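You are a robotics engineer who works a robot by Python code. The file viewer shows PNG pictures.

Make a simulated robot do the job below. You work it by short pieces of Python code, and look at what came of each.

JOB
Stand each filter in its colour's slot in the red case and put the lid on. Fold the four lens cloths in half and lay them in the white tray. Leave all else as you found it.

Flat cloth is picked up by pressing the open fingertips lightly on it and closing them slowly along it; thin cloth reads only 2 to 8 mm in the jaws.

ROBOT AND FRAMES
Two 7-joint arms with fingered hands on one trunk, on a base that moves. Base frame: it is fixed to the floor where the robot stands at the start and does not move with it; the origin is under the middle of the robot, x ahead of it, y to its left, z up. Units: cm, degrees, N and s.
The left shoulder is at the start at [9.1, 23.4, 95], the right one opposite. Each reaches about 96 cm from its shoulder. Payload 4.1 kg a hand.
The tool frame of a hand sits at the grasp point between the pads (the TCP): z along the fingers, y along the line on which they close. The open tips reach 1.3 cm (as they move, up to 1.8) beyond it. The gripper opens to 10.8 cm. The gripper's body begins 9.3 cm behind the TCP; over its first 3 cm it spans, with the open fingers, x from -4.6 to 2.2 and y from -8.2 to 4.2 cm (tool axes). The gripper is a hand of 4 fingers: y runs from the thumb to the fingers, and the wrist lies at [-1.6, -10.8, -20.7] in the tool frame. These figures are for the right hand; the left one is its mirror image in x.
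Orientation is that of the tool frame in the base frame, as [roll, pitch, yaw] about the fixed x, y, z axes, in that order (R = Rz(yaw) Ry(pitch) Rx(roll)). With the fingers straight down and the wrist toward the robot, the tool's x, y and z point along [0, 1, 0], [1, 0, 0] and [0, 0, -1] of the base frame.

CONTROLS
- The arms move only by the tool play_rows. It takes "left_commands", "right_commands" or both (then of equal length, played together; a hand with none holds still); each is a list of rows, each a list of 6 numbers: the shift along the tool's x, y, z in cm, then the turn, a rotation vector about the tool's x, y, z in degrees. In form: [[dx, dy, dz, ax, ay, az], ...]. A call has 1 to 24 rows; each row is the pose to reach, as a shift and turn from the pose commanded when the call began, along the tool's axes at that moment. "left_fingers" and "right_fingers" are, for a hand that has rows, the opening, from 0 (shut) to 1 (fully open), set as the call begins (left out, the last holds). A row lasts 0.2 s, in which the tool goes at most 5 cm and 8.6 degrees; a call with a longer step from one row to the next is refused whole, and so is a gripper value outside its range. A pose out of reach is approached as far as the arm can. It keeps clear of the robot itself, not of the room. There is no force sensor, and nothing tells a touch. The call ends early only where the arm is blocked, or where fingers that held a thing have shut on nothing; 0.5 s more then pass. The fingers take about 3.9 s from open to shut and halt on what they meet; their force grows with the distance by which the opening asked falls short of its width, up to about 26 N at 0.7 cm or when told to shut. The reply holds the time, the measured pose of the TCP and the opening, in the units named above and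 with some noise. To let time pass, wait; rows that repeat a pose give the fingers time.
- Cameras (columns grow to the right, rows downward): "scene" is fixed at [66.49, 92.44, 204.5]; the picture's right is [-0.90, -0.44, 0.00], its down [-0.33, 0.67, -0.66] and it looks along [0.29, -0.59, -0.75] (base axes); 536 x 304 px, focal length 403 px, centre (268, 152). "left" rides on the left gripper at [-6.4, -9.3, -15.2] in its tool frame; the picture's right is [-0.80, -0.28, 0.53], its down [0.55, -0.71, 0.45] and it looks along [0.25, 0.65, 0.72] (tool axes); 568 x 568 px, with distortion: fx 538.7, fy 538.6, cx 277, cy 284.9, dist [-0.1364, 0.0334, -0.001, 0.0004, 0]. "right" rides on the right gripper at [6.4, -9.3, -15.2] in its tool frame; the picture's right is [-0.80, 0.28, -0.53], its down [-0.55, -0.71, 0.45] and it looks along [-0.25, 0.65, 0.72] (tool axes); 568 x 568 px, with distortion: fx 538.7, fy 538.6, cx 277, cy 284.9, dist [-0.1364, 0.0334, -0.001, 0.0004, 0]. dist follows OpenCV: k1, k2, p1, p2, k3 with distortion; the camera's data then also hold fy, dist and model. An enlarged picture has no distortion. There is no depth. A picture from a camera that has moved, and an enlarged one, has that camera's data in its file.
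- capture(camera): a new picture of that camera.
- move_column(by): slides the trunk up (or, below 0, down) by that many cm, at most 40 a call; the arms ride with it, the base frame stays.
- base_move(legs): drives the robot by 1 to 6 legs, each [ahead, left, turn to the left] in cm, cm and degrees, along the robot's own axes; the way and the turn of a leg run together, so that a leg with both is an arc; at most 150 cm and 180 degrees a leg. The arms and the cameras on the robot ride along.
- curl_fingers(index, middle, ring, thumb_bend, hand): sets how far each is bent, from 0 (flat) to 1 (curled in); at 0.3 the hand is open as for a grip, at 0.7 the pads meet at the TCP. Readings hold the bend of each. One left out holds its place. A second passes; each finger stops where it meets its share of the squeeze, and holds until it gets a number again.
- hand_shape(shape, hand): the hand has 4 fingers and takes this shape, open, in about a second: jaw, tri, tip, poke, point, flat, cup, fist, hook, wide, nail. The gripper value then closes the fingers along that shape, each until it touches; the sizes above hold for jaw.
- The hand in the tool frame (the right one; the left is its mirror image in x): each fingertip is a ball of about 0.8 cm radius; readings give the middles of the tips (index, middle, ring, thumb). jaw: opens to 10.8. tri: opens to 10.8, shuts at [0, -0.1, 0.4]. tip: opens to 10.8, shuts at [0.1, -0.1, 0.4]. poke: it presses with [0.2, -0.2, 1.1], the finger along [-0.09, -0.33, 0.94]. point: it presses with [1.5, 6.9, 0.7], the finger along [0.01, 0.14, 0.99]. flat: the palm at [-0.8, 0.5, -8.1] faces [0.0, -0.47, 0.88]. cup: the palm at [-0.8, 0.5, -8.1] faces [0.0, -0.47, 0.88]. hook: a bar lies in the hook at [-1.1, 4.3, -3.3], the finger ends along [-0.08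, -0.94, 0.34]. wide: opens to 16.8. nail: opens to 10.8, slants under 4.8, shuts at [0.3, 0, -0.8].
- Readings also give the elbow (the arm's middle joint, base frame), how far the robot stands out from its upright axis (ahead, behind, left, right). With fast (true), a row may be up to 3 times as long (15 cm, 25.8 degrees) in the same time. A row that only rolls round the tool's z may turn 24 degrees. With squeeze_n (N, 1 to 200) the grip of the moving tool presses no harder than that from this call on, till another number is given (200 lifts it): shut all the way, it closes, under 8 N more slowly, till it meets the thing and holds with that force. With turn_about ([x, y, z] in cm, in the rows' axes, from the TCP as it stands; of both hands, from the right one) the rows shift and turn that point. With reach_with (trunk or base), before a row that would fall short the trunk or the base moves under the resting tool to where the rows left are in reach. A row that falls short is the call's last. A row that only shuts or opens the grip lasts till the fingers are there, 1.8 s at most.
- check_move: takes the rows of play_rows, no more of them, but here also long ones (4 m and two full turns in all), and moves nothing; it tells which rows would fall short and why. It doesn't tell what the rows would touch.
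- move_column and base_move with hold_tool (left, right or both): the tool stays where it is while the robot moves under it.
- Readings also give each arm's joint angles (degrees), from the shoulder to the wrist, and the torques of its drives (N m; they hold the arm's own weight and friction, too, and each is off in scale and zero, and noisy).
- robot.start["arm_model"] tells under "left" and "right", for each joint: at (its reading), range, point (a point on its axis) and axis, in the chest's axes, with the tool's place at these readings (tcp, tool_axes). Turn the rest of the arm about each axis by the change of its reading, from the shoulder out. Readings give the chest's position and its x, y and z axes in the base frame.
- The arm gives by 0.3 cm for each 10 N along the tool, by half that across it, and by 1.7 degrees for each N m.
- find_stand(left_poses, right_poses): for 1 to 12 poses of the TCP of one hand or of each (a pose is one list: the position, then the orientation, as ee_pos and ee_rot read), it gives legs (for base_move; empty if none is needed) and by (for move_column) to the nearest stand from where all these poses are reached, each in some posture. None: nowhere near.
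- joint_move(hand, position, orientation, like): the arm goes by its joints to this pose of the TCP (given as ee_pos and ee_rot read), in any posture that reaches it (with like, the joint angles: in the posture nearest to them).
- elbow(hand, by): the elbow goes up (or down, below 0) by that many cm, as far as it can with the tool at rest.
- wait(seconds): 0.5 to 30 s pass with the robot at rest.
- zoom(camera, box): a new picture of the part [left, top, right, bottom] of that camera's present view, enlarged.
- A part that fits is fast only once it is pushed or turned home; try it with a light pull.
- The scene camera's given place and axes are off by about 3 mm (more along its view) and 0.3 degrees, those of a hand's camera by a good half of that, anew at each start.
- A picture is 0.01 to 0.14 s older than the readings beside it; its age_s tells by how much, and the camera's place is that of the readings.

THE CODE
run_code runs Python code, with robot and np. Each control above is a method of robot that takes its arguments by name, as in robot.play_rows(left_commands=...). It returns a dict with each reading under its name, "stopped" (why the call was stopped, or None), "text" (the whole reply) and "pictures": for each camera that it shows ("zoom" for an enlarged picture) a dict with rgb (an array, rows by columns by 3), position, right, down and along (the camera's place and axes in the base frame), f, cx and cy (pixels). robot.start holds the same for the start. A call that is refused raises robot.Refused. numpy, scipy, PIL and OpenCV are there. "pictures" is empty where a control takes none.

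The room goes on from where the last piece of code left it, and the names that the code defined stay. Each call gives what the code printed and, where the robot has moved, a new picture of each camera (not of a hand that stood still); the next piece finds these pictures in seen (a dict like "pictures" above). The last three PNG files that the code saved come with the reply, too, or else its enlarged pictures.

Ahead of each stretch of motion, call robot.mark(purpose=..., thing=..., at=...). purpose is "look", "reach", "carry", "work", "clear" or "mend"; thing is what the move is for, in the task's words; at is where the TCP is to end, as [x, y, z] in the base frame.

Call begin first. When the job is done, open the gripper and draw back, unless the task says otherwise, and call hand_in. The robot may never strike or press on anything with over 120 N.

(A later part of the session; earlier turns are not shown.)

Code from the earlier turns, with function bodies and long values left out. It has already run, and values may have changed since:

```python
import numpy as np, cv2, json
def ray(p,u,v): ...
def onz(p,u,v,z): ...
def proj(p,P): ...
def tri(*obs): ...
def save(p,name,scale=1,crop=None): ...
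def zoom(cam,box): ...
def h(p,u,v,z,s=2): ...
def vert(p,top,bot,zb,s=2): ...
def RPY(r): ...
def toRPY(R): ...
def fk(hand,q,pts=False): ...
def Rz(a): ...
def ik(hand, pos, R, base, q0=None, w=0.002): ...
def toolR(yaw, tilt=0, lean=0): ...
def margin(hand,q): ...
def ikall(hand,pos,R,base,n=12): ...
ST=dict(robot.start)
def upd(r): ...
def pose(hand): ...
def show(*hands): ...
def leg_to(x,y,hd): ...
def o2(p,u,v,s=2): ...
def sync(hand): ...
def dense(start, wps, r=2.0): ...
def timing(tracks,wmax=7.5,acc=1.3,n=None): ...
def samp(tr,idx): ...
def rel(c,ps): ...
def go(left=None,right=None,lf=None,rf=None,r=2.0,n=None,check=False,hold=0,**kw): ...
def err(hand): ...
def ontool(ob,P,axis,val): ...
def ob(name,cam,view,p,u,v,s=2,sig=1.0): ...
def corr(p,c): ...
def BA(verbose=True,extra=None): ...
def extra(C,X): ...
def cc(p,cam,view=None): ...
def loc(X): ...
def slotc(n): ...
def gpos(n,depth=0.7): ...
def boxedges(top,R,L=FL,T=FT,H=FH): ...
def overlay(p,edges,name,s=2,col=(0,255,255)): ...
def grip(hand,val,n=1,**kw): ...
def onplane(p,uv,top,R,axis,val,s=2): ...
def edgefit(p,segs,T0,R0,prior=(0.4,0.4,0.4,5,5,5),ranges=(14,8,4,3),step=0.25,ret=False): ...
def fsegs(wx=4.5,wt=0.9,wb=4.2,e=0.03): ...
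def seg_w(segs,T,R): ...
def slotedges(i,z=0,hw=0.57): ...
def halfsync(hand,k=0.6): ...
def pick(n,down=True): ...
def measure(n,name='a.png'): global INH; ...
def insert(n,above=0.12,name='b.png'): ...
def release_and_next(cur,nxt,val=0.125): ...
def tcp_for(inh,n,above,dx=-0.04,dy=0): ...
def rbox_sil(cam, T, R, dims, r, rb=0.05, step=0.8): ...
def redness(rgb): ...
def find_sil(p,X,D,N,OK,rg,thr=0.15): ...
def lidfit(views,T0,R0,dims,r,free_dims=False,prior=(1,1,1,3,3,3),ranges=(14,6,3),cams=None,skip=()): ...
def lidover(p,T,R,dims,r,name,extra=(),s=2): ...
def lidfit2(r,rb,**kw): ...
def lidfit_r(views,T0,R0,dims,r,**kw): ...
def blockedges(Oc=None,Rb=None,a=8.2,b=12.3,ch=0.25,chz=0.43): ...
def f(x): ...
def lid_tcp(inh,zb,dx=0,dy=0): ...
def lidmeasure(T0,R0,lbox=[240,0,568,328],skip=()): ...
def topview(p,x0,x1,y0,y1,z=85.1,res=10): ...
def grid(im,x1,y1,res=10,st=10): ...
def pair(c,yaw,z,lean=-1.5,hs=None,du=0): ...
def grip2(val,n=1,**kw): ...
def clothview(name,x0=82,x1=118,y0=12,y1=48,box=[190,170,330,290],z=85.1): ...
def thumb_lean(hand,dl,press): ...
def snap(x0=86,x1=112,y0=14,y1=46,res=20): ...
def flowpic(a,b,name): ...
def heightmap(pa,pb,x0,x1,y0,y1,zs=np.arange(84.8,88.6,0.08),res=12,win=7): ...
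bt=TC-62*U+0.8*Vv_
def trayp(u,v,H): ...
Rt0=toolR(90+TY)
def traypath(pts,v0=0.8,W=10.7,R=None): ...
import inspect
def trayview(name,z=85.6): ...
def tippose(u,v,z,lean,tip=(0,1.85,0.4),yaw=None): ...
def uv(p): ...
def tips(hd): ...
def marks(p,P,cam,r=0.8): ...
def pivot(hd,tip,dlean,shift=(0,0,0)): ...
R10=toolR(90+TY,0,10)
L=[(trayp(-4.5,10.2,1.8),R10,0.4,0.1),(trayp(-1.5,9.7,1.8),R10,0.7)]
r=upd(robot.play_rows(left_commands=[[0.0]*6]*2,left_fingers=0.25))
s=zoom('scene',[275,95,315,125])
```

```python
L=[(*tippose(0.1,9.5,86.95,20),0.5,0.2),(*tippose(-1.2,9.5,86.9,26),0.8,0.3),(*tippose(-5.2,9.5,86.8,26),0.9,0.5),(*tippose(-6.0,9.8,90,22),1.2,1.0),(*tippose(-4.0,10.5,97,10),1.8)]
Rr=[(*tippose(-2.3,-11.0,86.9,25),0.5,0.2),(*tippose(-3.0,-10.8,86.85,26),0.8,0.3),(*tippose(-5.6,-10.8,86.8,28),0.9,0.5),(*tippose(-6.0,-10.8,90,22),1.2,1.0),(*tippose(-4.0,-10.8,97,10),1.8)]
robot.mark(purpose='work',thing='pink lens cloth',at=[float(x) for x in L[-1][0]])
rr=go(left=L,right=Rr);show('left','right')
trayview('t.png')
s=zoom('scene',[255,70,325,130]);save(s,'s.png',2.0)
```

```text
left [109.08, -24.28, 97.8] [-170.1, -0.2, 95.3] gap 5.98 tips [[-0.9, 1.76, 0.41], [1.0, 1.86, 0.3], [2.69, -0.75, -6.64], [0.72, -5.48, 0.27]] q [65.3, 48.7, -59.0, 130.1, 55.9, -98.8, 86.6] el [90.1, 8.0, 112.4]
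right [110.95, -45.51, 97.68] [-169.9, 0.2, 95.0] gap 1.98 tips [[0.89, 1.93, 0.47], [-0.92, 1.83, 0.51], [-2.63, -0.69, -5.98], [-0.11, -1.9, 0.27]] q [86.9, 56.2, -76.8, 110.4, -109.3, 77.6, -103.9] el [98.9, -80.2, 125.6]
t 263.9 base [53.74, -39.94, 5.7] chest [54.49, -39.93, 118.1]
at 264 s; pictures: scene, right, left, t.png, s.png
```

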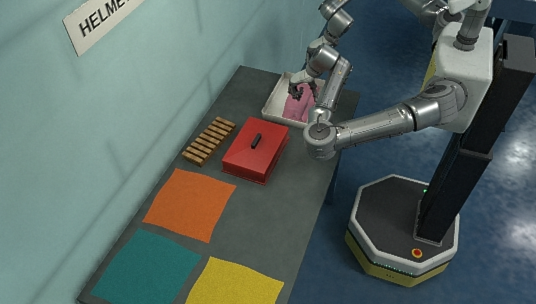

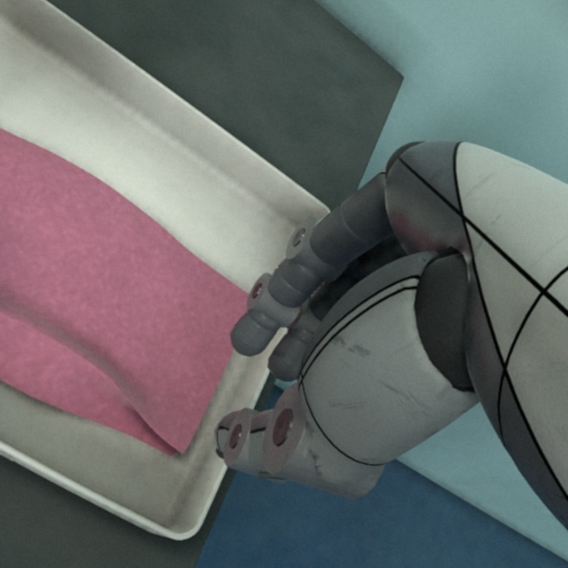

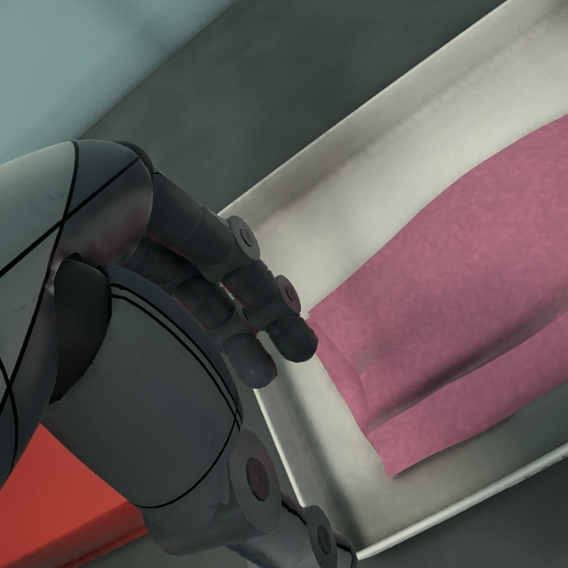

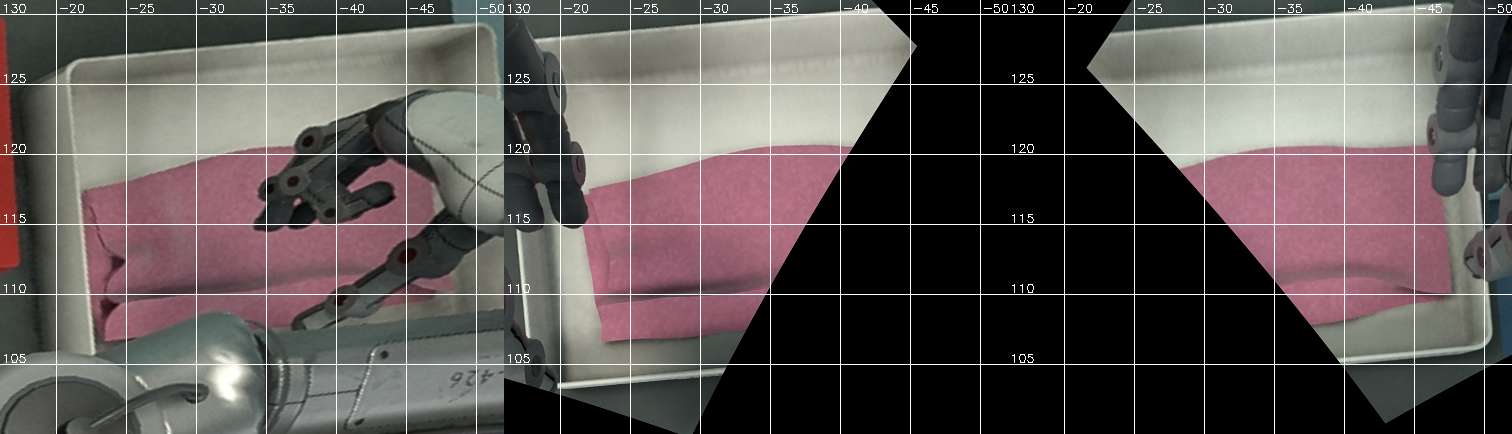

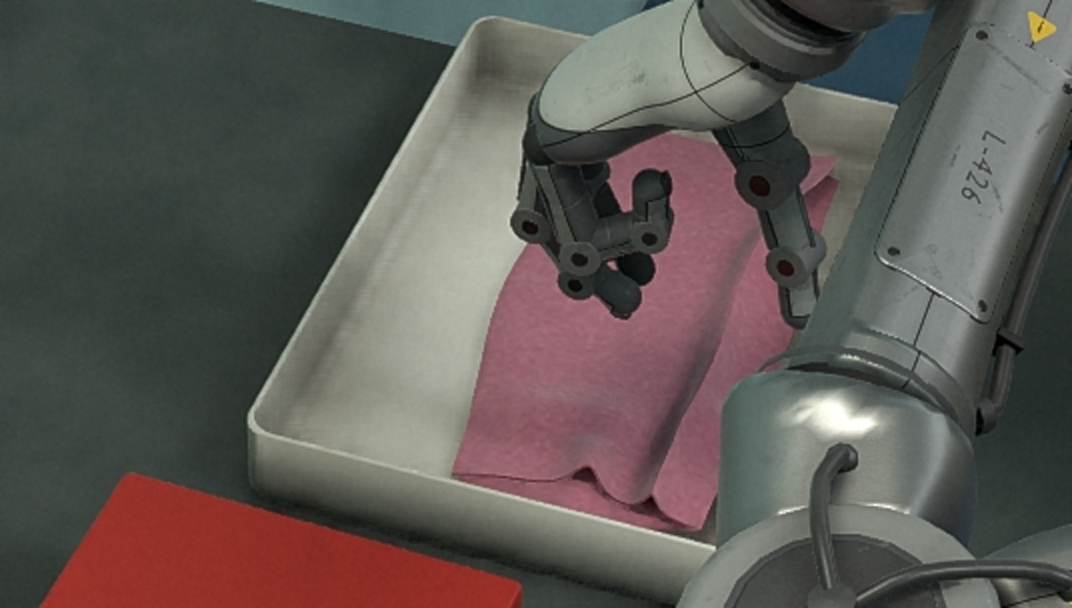

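```python
def cmask(im,col):
    hsv=cv2.cvtColor(im,cv2.COLOR_RGB2HSV).astype(int);Hh,S,V=hsv[...,0],hsv[...,1],hsv[...,2]
    if col=='orange': m=(Hh<17)&(Hh>3)&(S>120)&(V>35)
    if col=='yellow': m=(Hh>=20)&(Hh<36)&(S>130)&(V>35)
    if col=='teal': m=(Hh>=78)&(Hh<98)&(S>115)&(V>25)
    if col=='pink': m=((Hh>160)|(Hh<2))&(S>60)&(S<170)
    m=cv2.morphologyEx(m.astype(np.uint8),cv2.MORPH_OPEN,np.ones((3,3),np.uint8))
    n,lab,st,_=cv2.connectedComponentsWithStats(m)
    if n<2: return m*0
    return (lab==1+np.argmax(st[1:,4])).astype(np.uint8)
def cview(p,c,yaw,half=16,z=85.15,res=15):
    t=np.arange(half,-half,-1/res);Vg,Ug=np.meshgrid(t,t);Rw=Rz(yaw)
    W=np.array([c[0],c[1],z])+np.stack([Ug.ravel(),Vg.ravel(),np.zeros(Ug.size)],1)@Rw.T
    q=proj(p,W).astype(np.float32);Xc=W-p['position'];bad=np.hypot(Xc@p['right'],Xc@p['down'])>0.95*(Xc@p['along']);q[bad]=-10
    return cv2.remap(np.ascontiguousarray(p['rgb']),q[:,0].reshape(Ug.shape),q[:,1].reshape(Ug.shape),cv2.INTER_CUBIC),t
def edges(im,t,col,us=(10,6,3.5,0,-3.2,-6,-10),vs=(11,6,0,-6,-11)):
    m=cmask(im,col);out={}
    for u in us:
        r=m[np.argmin(abs(t-u))];i=np.where(r)[0]
        if len(i): out['u%g'%u]=(round(t[i[0]],2),round(t[i[-1]],2))
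    for v in vs:
        r=m[:,np.argmin(abs(t-v))];i=np.where(r)[0]
        if len(i): out['v%g'%v]=(round(t[i[0]],2),round(t[i[-1]],2))
    return {k:(float(a),float(b)) for k,(a,b) in out.items()}
def cgrid(im,t):
    im=im.copy()
    for k in(-12.5,0,12.5):
        i=int(np.argmin(abs(t-k)));cv2.line(im,(0,i),(im.shape[1],i),(255,255,255),1);cv2.line(im,(i,0),(i,im.shape[0]),(255,255,255),1)
    return im
CC={'orange':((128.15,31.8),6.9,[130,160,250,250]),'teal':((125.6,60.2),2.0,[80,220,210,304]),'yellow':((97.5,57.5),5.0,[175,245,295,304])}
ims=[]
for col,(c,yw,box) in CC.items():
    s=cc(zoom('scene',box),'scene');im,t=cview(s,c,yw);print(col,edges(im,t,col));ims.append(cgrid(im,t))
save(np.hstack(ims),'c.png')
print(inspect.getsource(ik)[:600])
```

```text
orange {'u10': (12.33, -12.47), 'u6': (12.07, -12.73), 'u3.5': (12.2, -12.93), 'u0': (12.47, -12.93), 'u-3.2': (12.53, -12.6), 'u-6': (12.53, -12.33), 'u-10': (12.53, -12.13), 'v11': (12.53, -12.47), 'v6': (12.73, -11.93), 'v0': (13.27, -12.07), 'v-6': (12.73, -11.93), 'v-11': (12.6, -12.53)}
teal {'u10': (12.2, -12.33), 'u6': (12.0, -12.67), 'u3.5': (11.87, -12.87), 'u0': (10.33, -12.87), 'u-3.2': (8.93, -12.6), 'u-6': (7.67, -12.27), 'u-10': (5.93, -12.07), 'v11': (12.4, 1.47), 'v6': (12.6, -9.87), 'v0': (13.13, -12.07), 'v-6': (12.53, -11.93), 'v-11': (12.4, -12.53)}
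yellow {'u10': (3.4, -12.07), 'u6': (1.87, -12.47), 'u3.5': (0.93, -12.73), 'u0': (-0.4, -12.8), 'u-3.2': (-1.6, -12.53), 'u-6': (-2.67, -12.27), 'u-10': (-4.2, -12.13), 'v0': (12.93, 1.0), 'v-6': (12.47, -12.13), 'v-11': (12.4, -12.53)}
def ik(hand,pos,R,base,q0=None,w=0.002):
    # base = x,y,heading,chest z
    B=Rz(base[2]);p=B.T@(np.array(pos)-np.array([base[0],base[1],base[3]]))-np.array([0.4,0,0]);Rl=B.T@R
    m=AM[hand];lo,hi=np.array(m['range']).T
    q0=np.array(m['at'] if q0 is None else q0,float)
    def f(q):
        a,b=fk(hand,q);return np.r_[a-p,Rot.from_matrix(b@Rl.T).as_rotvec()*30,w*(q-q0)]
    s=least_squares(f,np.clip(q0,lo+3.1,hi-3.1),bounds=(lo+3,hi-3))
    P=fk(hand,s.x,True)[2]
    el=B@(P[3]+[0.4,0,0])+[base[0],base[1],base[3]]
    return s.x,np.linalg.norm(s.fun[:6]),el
at 264 s; pictures: c.png
```

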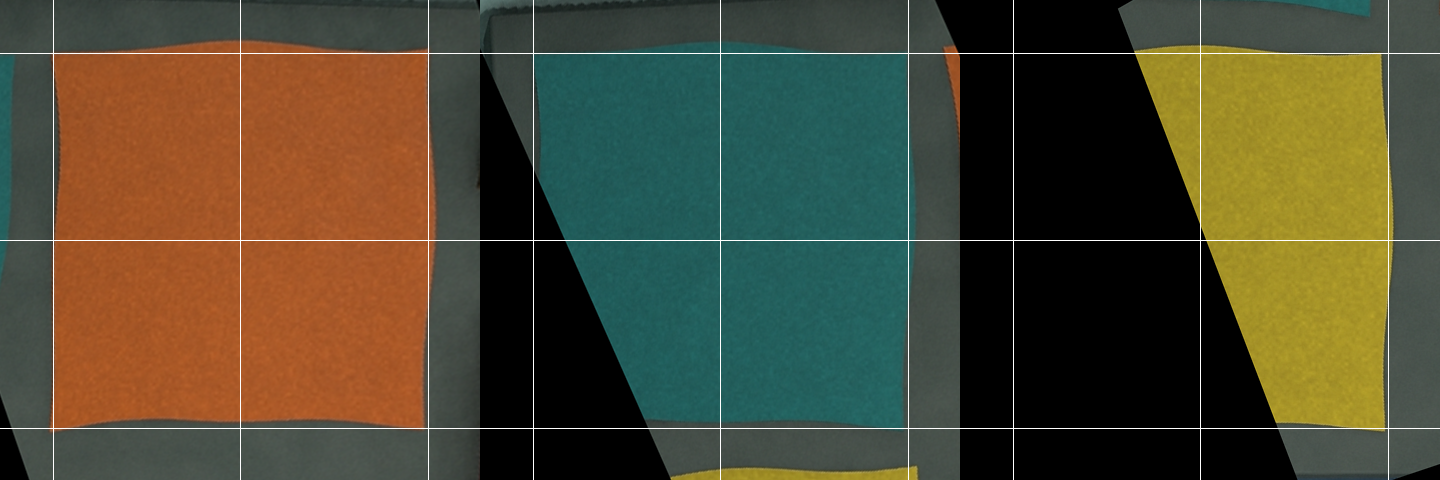

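```python
Vd=Rz(5.6)@np.array([0,1,0]);Ud=Rz(5.6)@np.array([1,0,0])
def stand(c,d=None):
    b=np.array([bt[0],bt[1],0]);c=np.array([c[0],c[1],0]);s=(c-b)@Vd;p=b+s*Vd
    if d is not None: p=c-d*Ud
    return float(p[0]),float(p[1]),5.6,float((c-p)@Ud)
def cp(col,u,v,z,lean=0):
    c,yw,_=CC[col];p=np.array([c[0],c[1],0])+Rz(yw)@np.array([u,v,0]);p[2]=z
    return p,toolR(90+yw,0,lean)
for col in CC:
    st=stand(CC[col][0]);print(col,np.round(st,1))
    for hd,s in(('left',1),('right',-1)):
        q=ST[hd+'_joint angles']
        for z in(97,86,108.8):
            q,e,el=ik(hd,*cp(col,2.5,s*10.9,z),(*st[:3],118.1),q);print(' ',hd,z,q.round(0),round(e,2),el.round(0))
```

```text
orange [47.7 23.9  5.6 80.8]
  left 97 [ 75.  34. -66.  75.  50. -70.  60.] 0.0 [ 90.  62. 114.]
  left 86 [ 68.  30. -70.  69.  43. -62.  63.] 0.0 [ 89.  61. 109.]
  left 108.8 [ 84.  36. -62.  74.  57. -78.  56.] 0.0 [ 91.  61. 121.]
  right 97 [  85.   35.  -74.   51. -109.   58. -143.] 0.0 [ 97.  -4. 121.]
  right 86 [  78.   31.  -76.   46. -114.   49. -141.] 0.0 [ 97.  -3. 115.]
  right 108.8 [  93.   37.  -71.   48. -105.   67. -148.] 0.0 [ 97.  -4. 126.]
teal [44.9 52.3  5.6 81.1]
  left 97 [ 76.  33. -66.  71.  52. -67.  53.] 0.0 [ 87.  90. 115.]
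  left 86 [ 69.  29. -69.  65.  46. -58.  55.] 0.0 [ 87.  88. 109.]
  left 108.8 [ 85.  35. -62.  70.  60. -75.  49.] 0.0 [ 88.  89. 121.]
  right 97 [  86.   36.  -76.   54. -112.   60. -135.] 0.0 [ 94.  24. 121.]
  right 86 [  78.   31.  -78.   49. -117.   52. -132.] 0.0 [ 94.  26. 115.]
  right 108.8 [  94.   38.  -72.   51. -107.   69. -141.] 0.0 [ 94.  25. 127.]
yellow [44.9 52.3  5.6 52.8]
  left 97 [ 61.  50. -63. 136.  41. -98.  89.] 0.0 [ 79. 102. 111.]
  left 86 [ 52.  47. -72. 129.  25. -90.  89.] 0.0 [ 77. 101. 104.]
  left 108.8 [  74.   53.  -53.  136.   60. -104.   89.] 0.0 [ 81. 101. 119.]
  right 97 [  86.   56.  -77.  119. -122.   79.  -94.] 0.0 [ 90.  12. 125.]
  right 86 [  76.   51.  -83.  117. -136.   75.  -89.] 0.0 [ 91.  13. 118.]
  right 108.8 [  94.   60.  -69.  116. -108.   85. -102.] 0.0 [ 88.  11. 131.]
at 264 s; pictures: none, as the robot has not moved
```

```python
print(ST['t'],ST['robot x, y, heading'])
col='orange';st=stand(CC[col][0])
tl=cp(col,2.5,10.86,89.5,-1.2);tr_=cp(col,2.5,-10.95,89.5,-1.2)
robot.mark(purpose='reach',thing='orange lens cloth',at=[float(x) for x in cp(col,2.5,-10.95,86.1)[0]])
for hd in('left','right'): upd(robot.curl_fingers(index=0.7,middle=0.7,thumb_bend=0.33,hand=hd))
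r=upd(robot.base_move(legs=[leg_to(*st[:3])]));print(r['stopped'])
sync('left');sync('right');show('left','right')
L=[(*cp(col,-3,10.86,96.0,2),2.6,3.0),(*tl,1.8)];Rr=[(*cp(col,-3,-10.95,96.0,2),2.6,3.0),(*tr_,1.8)]
rr=go(left=L,right=Rr,check=True)
```

```text
263.9 [53.74, -39.94, 5.7]
None
left [103.39, 39.12, 97.71] [-170.1, -0.1, 94.9] gap 5.18 tips [[-0.81, 0.84, 0.42], [1.0, 0.8, 0.38], [2.69, -0.75, -6.64], [0.66, -5.68, 0.26]] q [65.2, 48.6, -59.0, 130.1, 55.9, -98.8, 86.6] el [84.6, 71.4, 112.3]
right [105.18, 17.9, 97.63] [-170.2, 0.0, 94.7] gap 5.15 tips [[0.78, 0.8, 0.34], [-0.94, 0.8, 0.54], [-2.63, -0.69, -5.98], [-0.62, -5.74, 0.29]] q [86.7, 56.4, -76.8, 110.7, -109.7, 77.3, -103.6] el [92.9, -16.9, 125.51]
t 269.2 base [48.52, 23.54, 5.2] chest [48.73, 23.87, 118.1]
15 rows; every row is in reach
left fingertips at the last pose, as now bent (base frame): [[130.3, 42.0, 89.2], [130.0, 43.8, 89.2], [128.1, 45.3, 96.1], [123.6, 42.8, 89.1]]
right fingertips at the last pose, as now bent (base frame): [[132.6, 22.0, 89.1], [132.9, 20.3, 89.0], [131.4, 18.3, 95.5], [126.4, 19.7, 89.1]]
at 269 s; pictures: scene, right, left
```

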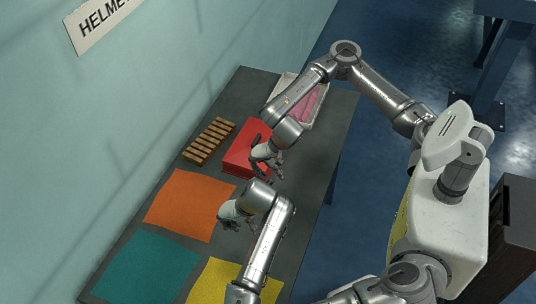

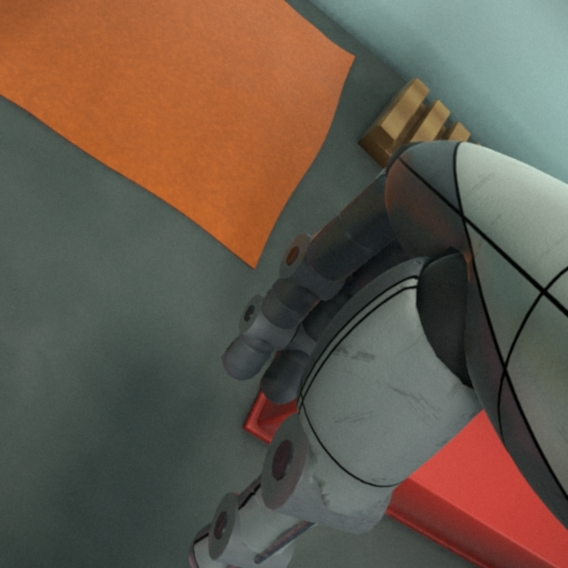

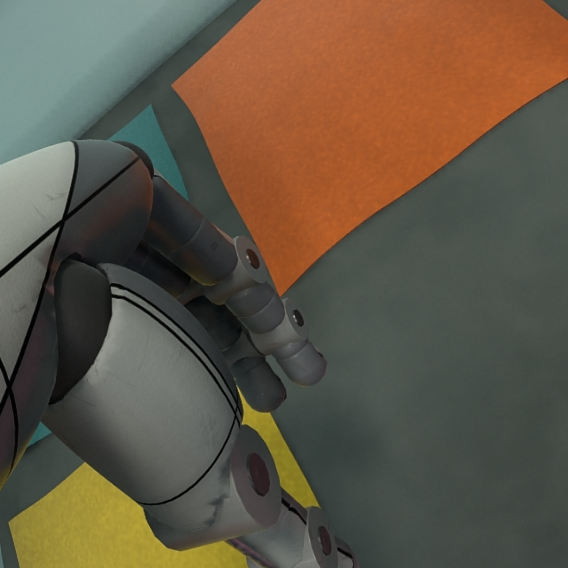

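```python
def look(col,name='c.png',scene=True,z=85.15):
    c,yw,box=CC[col];ims=[]
    for cam in(['scene'] if scene else [])+['left','right']:
        p=cc(zoom('scene',box) if cam=='scene' else robot.capture(camera=cam)['pictures'][cam],cam)
        im,t=cview(p,c,yw,z=z);print(cam,edges(im,t,col));ims.append(cgrid(im,t))
    save(np.hstack(ims),name)
look('orange','c0.png',scene=False)
go(left=L,right=Rr);show('left','right')
look('orange')
```

```text
left {'u10': (12.07, -0.8), 'u6': (11.93, -3.53), 'u3.5': (12.07, -5.27), 'u0': (12.27, -7.73), 'u-3.2': (12.4, -10.07), 'u-6': (12.33, -12.2), 'u-10': (12.4, -11.4), 'v11': (12.4, -12.47), 'v6': (12.67, -11.93), 'v0': (11.2, -12.07), 'v-6': (2.47, -12.0), 'v-11': (-4.4, -10.47)}
right {'u10': (-1.93, -12.53), 'u6': (1.2, -12.87), 'u3.5': (3.2, -13.07), 'u0': (6.07, -13.13), 'u-3.2': (8.8, -12.8), 'u-6': (10.93, -12.53), 'u-10': (8.07, -12.33), 'v11': (-5.67, -5.93), 'v6': (0.13, -12.0), 'v0': (7.53, -12.2), 'v-6': (12.67, -12.07), 'v-11': (12.53, -12.6)}
left [129.36, 42.69, 89.53] [178.7, 0.0, 96.8] gap 5.18 tips [[-0.81, 0.84, 0.42], [1.0, 0.81, 0.34], [2.69, -0.75, -6.64], [0.66, -5.68, 0.26]] q [67.8, 33.1, -66.0, 76.2, 40.8, -66.9, 63.7] el [89.2, 62.2, 109.3]
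right [131.94, 21.06, 89.5] [178.9, -0.2, 97.1] gap 5.15 tips [[0.78, 0.8, 0.34], [-0.94, 0.8, 0.54], [-2.63, -0.69, -5.98], [-0.62, -5.74, 0.29]] q [80.5, 34.1, -76.8, 53.4, -114.4, 52.0, -137.2] el [97.3, -4.9, 117.1]
t 272.8 base [48.52, 23.49, 5.2] chest [48.86, 23.67, 118.17]
scene {'u10': (-0.2, -12.47), 'u6': (-7.8, -12.47), 'u3.5': (-8.0, -12.93), 'u0': (-8.2, -12.93), 'u-3.2': (-7.73, -12.6), 'u-6': (-7.47, -12.33), 'u-10': (-4.2, -12.2), 'v0': (13.33, 10.53), 'v-6': (12.73, -12.0), 'v-11': (12.6, -12.53)}
left {'u10': (10.87, -4.67), 'u6': (10.4, -1.8), 'u3.5': (12.13, 0.0), 'u0': (12.4, 2.33), 'u-3.2': (10.93, 4.4), 'v11': (12.6, -3.13), 'v6': (12.8, -5.33), 'v0': (13.33, 3.47), 'v-6': (12.73, 11.73)}
right {'u10': (3.73, -11.6), 'u6': (0.87, -12.87), 'u3.5': (-0.87, -13.07), 'u0': (-3.2, -13.07), 'u-3.2': (-5.2, -12.6), 'v0': (13.27, 4.73), 'v-6': (12.67, -4.47), 'v-11': (12.53, -3.87)}
at 273 s; pictures: scene, right, left, c0.png, c.png
```

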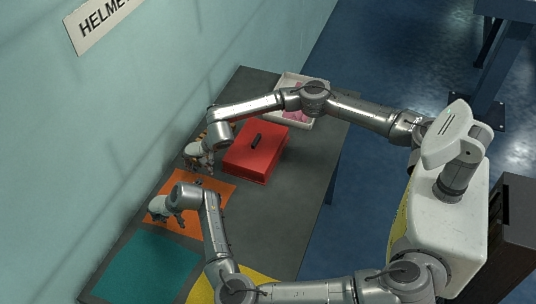

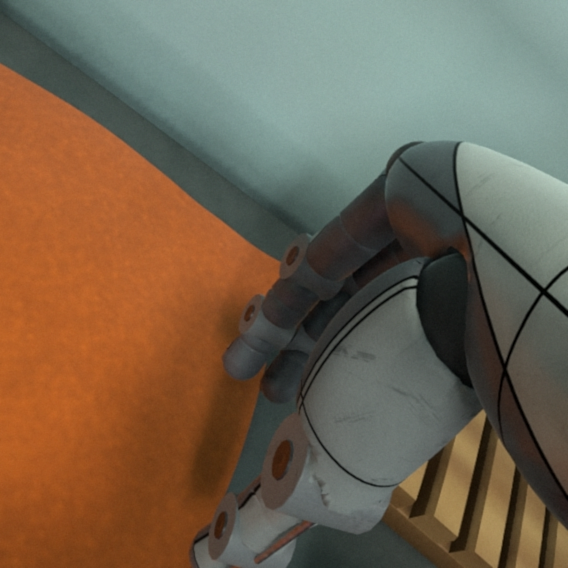

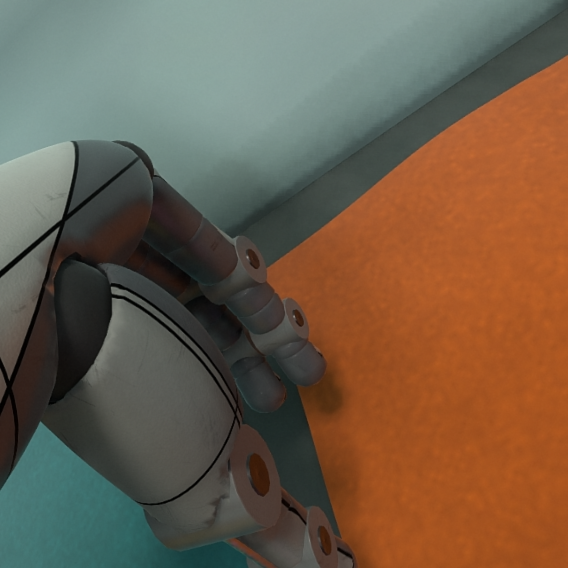

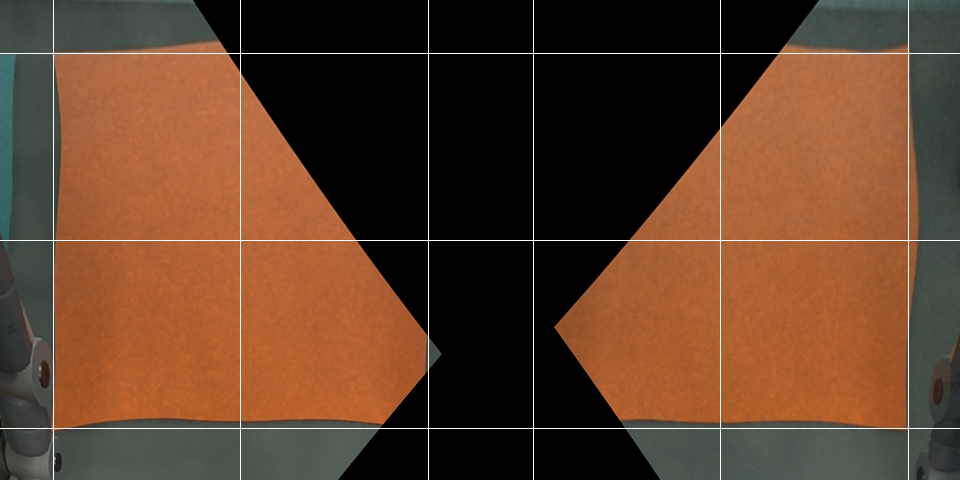

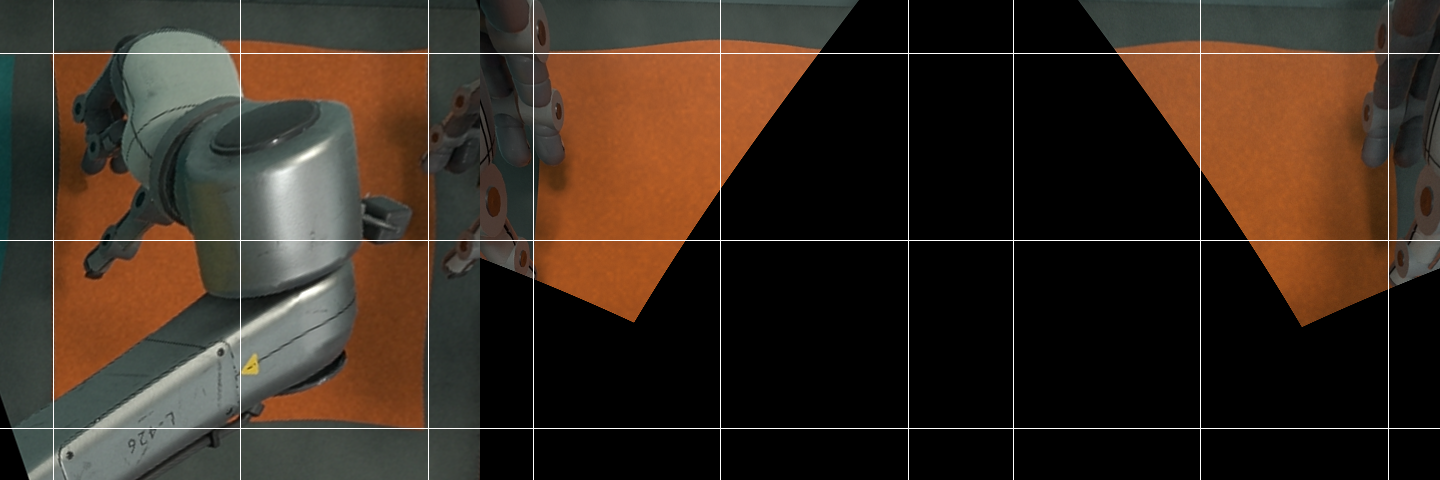

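```python
def cuv(col,p):
    c,yw,_=CC[col];return np.round(Rz(yw).T@(np.array(p,float)-[c[0],c[1],85.0]),2)
def rep(col):
    for hd in('left','right'):
        e=err(hd);print(hd,'err',e[0].round(2),e[1].round(1),'bend',ST[hd+'_bend'],'gap',ST[hd+'_finger_gap'],[cuv(col,t).tolist() for t in tips(hd)[[0,1,3]]])
L=[(*cp(col,2.5,10.85,86.9,-1.2),1.2,0.2),(*cp(col,2.5,10.85,86.08,-1.2),0.35)]
Rr=[(*cp(col,2.5,-11.2,86.95,-1.6),1.2,0.2),(*cp(col,2.5,-11.2,86.12,-1.6),0.35)]
go(left=L,right=Rr,squeeze_n=26);rep(col)
for hd in('left','right'): upd(robot.curl_fingers(thumb_bend=0.52,hand=hd))
rep(col)
look('orange')
```

```text
left err [ 0.09 -0.2   0.22] [ 0.  -0.1 -0.1] bend [0.7, 0.7, 0.99, 0.33] gap 5.18 [[3.41, 9.83, 0.9], [3.39, 11.64, 0.98], [-3.1, 11.31, 0.91]]
right err [ 0.08 -0.14  0.22] [0.3 0.1 0.1] bend [0.7, 0.7, 0.95, 0.34] gap 5.18 [[3.37, -10.57, 1.03], [3.41, -12.29, 0.97], [-3.16, -11.98, 0.9]]
left err [-0.03 -0.19  0.25] [-0.   0.1 -0.1] bend [0.7, 0.7, 0.99, 0.54] gap 3.2 [[3.3, 9.85, 0.93], [3.2, 11.59, 0.93], [-1.28, 11.07, 0.95]]
right err [-0.02 -0.15  0.26] [0.2 0.4 0.2] bend [0.7, 0.69, 0.95, 0.55] gap 3.24 [[3.27, -10.56, 1.06], [3.28, -12.3, 0.94], [-1.4, -11.77, 1.05]]
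scene {'u10': (12.33, -12.47), 'u6': (-4.93, -11.0), 'u3.5': (-5.27, -10.13), 'u0': (-8.93, -12.33), 'u-3.2': (-5.07, -12.2), 'u-6': (-5.4, -12.07), 'u-10': (-4.4, -12.27), 'v11': (12.47, 9.27), 'v6': (12.73, 12.13), 'v0': (13.27, 7.33), 'v-6': (12.73, -10.6), 'v-11': (12.6, -10.93)}
left {'u10': (10.2, -5.33), 'u6': (9.4, -2.4), 'u3.5': (11.27, -0.53), 'u0': (11.2, 1.87), 'u-3.2': (11.47, 3.93), 'v11': (12.6, -3.4), 'v6': (12.8, -5.53), 'v0': (13.33, 2.67), 'v-6': (12.8, 10.8)}
right {'u10': (4.13, -10.8), 'u6': (1.2, -10.07), 'u3.5': (-0.53, -10.0), 'u0': (-2.93, -11.8), 'u-3.2': (-5.0, -12.33), 'u-6': (-6.67, -6.87), 'v6': (12.73, 12.47), 'v0': (13.27, 4.27), 'v-6': (12.67, -4.87), 'v-11': (12.53, -4.13)}
at 276 s; pictures: scene, right, left, c.png
```

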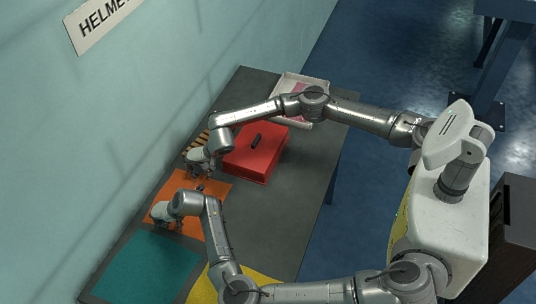

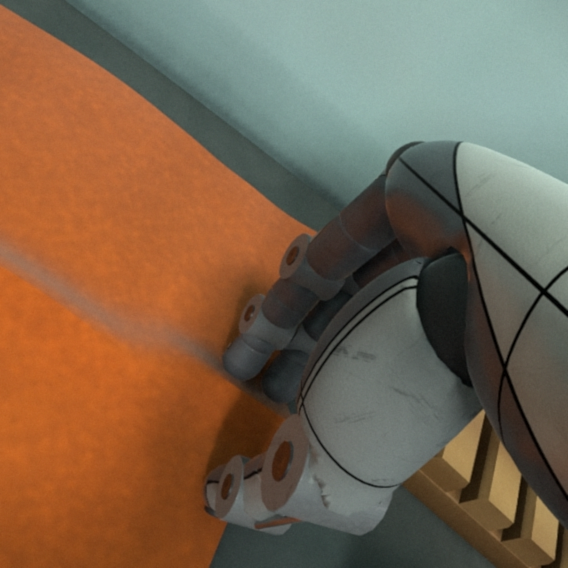

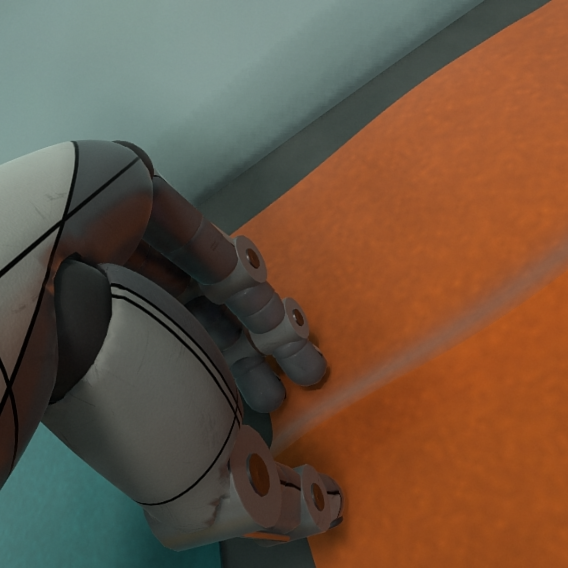

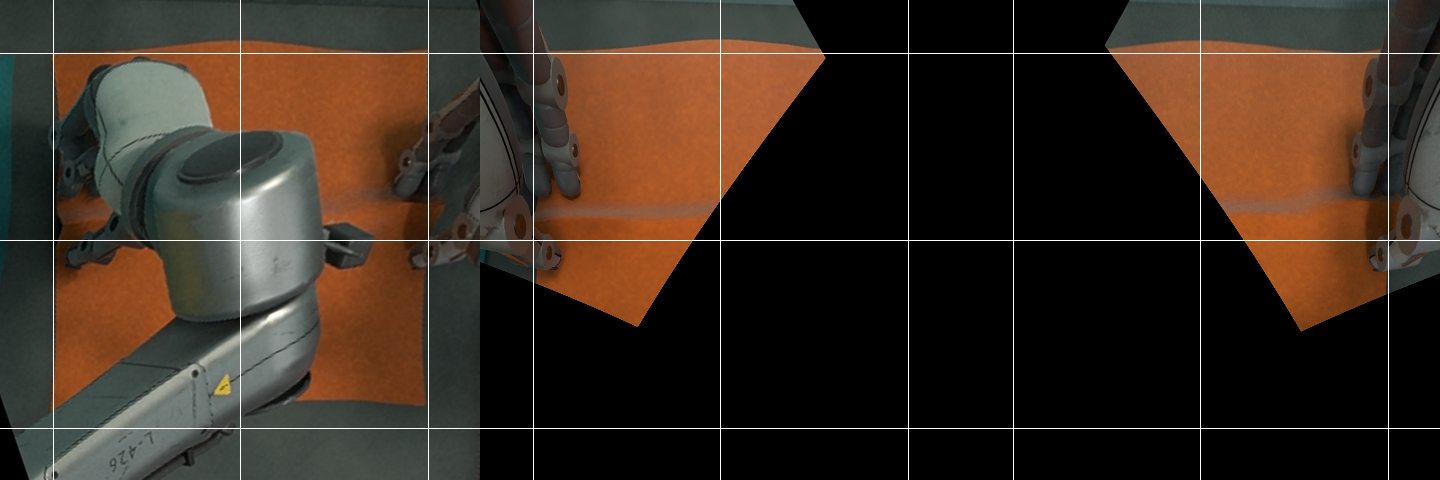

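```python
for hd in('left','right'): upd(robot.curl_fingers(thumb_bend=0.78,hand=hd))
upd(robot.wait(seconds=1.0))
rep(col)
look('orange')
```

```text
left err [-0.01 -0.22  0.26] [-0.1 -0.2 -0.2] bend [0.67, 0.68, 0.99, 0.72] gap 0.14 [[3.52, 9.71, 0.84], [3.34, 11.51, 0.83], [2.04, 10.44, 1.24]]
right err [ 0.03 -0.02  0.37] [0.4 0.  0.2] bend [0.65, 0.66, 0.95, 0.73] gap 0.36 [[3.76, -10.33, 0.98], [3.71, -12.1, 0.99], [2.1, -11.03, 1.46]]
scene {'u10': (12.27, -12.47), 'u6': (-4.87, -10.53), 'u3.5': (-5.27, -11.4), 'u0': (-8.93, -11.8), 'u-3.2': (-5.0, -12.13), 'u-6': (-5.33, -12.73), 'v11': (12.47, 9.27), 'v6': (12.73, 12.13), 'v0': (13.27, 7.2), 'v-6': (12.67, -7.33), 'v-11': (12.47, -6.87)}
left {'u10': (10.13, -5.4), 'u6': (9.33, -2.4), 'u3.5': (10.33, -0.53), 'u0': (11.87, 1.87), 'u-3.2': (11.47, 3.93), 'v11': (1.47, -3.33), 'v6': (12.8, -5.53), 'v0': (13.27, 2.67), 'v-6': (12.67, 10.8)}
right {'u10': (4.2, -10.73), 'u6': (1.27, -9.87), 'u3.5': (-0.53, -10.87), 'u0': (-2.87, -11.87), 'u-3.2': (-4.93, -12.27), 'v6': (12.73, 12.47), 'v0': (13.27, 4.2), 'v-6': (12.6, -5.0), 'v-11': (12.33, -4.0)}
at 279 s; pictures: scene, right, left, c.png
```

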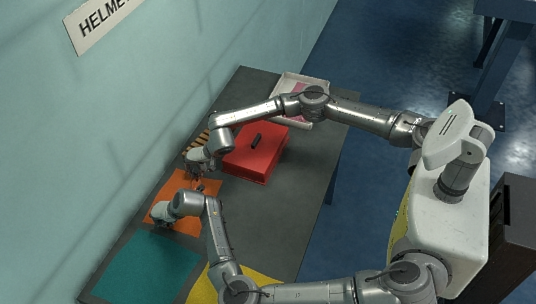

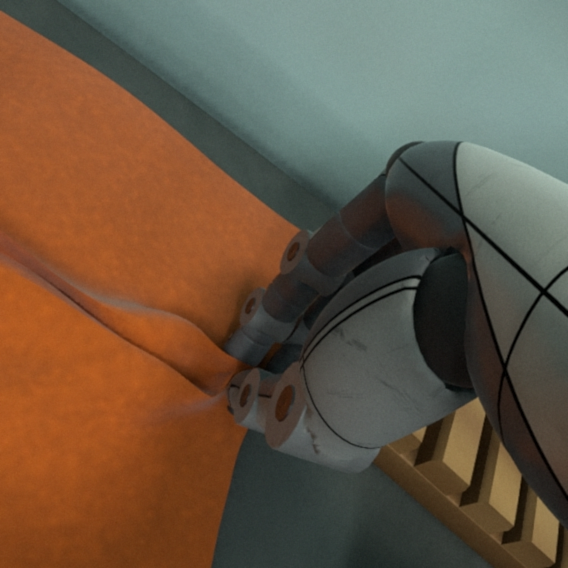

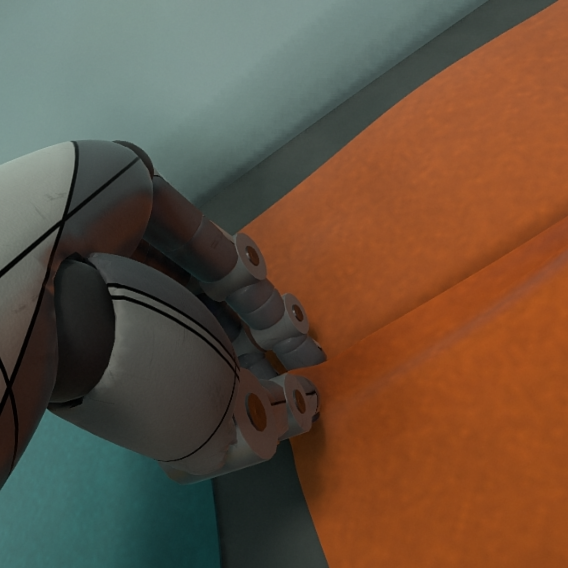

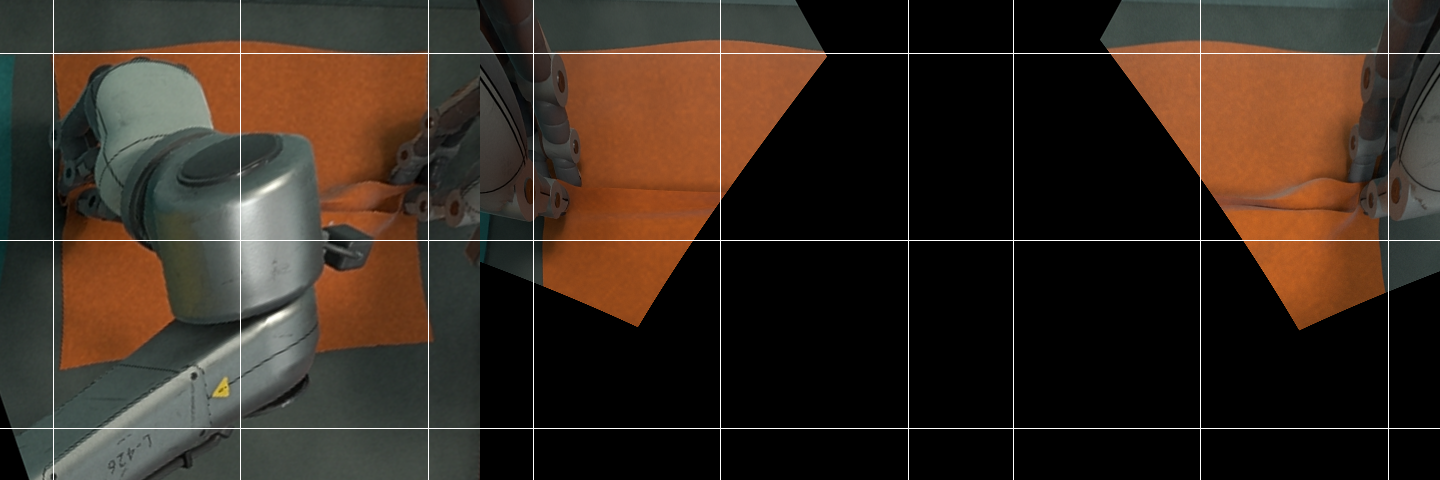

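```python
robot.mark(purpose='carry',thing='orange lens cloth',at=[float(x) for x in trayp(-4,-11,2.8)])
L=[(*cp(col,2.5,10.85,88.3,-1.0),0.6,0.3),(*cp(col,2.3,10.9,92.5,0),1.4)]
Rr=[(*cp(col,2.5,-11.2,88.3,-1.0),0.6,0.3),(*cp(col,2.3,-11.2,92.5,0),1.4)]
go(left=L,right=Rr);rep(col)
save(zoom('scene',[130,150,250,250]),'s.png',1.8)
```

```text
left err [ 0.02 -0.19  0.04] [ 0.2 -0.2 -0. ] bend [0.65, 0.68, 0.99, 0.72] gap 0.14 [[3.46, 9.74, 7.04], [3.3, 11.68, 7.08], [2.09, 10.55, 7.56]]
right err [ 0.  -0.1  0. ] [-0.1 -0.   0.2] bend [0.64, 0.65, 0.95, 0.72] gap 0.36 [[3.56, -10.36, 6.89], [3.45, -12.17, 6.97], [2.02, -11.12, 7.41]]
at 282 s; pictures: scene, right, left, s.png
```

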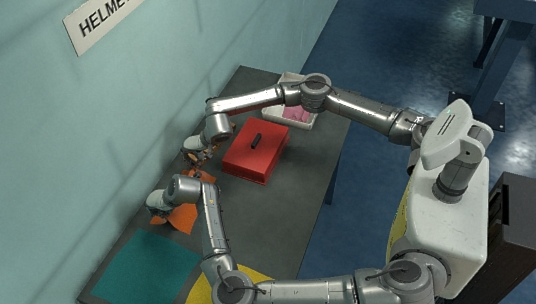

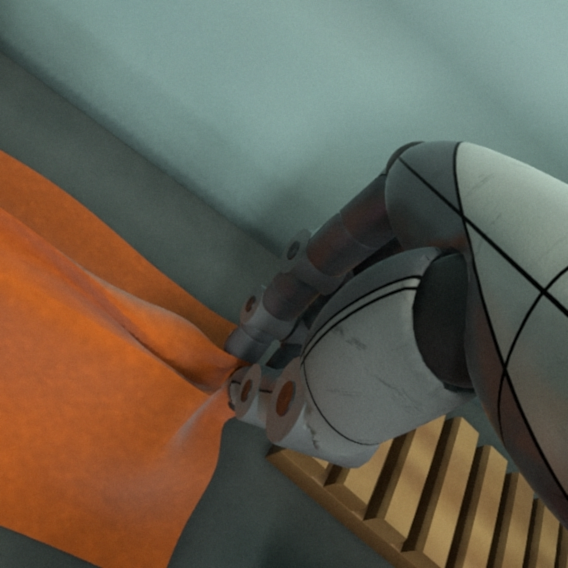

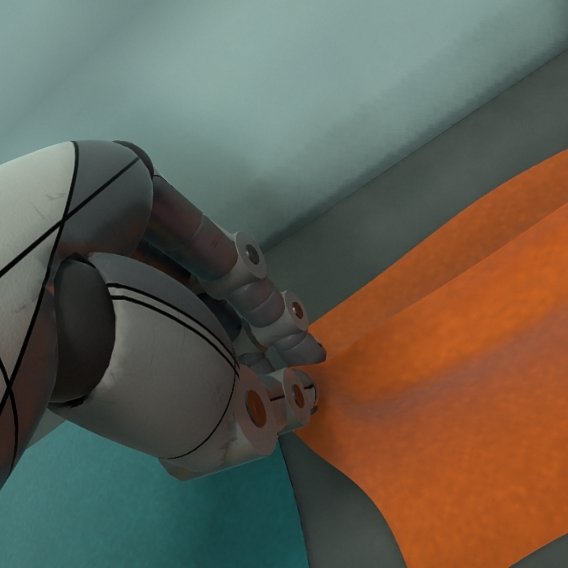

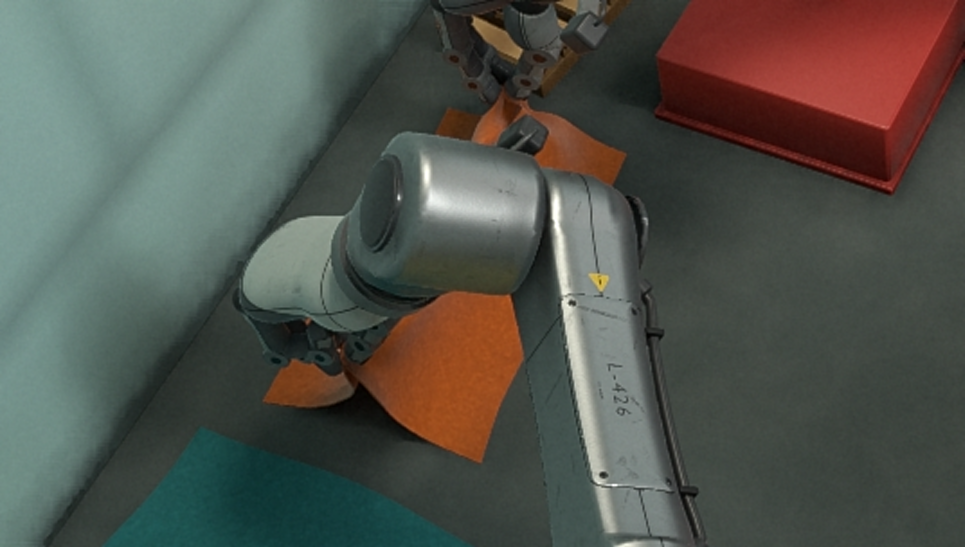

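```python
def from_tray(p,R):
    # pose given for the tray stand -> same pose relative to the base where it is now
    x,y,hd=ST['robot x, y, heading'];D=Rz(hd-bt[2])
    q=D@(p-np.array([bt[0],bt[1],0]))+np.array([x,y,0]);return q,D@R
W_=11.05;V0=-0.2
cl=from_tray(trayp(12.5,V0+W_,21.7),Rt0);cr=from_tray(trayp(12.5,V0-W_,21.7),Rt0)
L=[(*cp(col,2.0,10.9,99,0),1.8,2.5),(*cl,1.8)]
Rr=[(*cp(col,2.0,-11.2,99,0),1.8,2.5),(*cr,1.8)]
print(cl[0],cr[0])
go(left=L,right=Rr);rep(col)
save(zoom('scene',[130,120,270,240]),'s0.png',1.8)
print(ST['left_finger_gap'],ST['right_finger_gap'])
```

```text
[ 78.03 -45.73 107.  ] [ 56.69 -51.45 107.  ]
left err [19.15 33.21 -3.  ] [-0.2  0.1 31. ] bend [0.65, 0.68, 0.99, 0.72] gap 0.14 [[-36.06, -41.9, 18.37], [-34.69, -40.44, 18.53], [-36.4, -40.33, 19.01]]
right err [26.03 24.98 -2.87] [ 0.4 -0.  28.7] bend [0.63, 0.65, 0.95, 0.72] gap 0.36 [[-50.44, -52.89, 18.52], [-52.11, -53.84, 18.59], [-52.12, -52.07, 19.04]]
0.14 0.36
at 294 s; pictures: scene, right, left, s0.png
```

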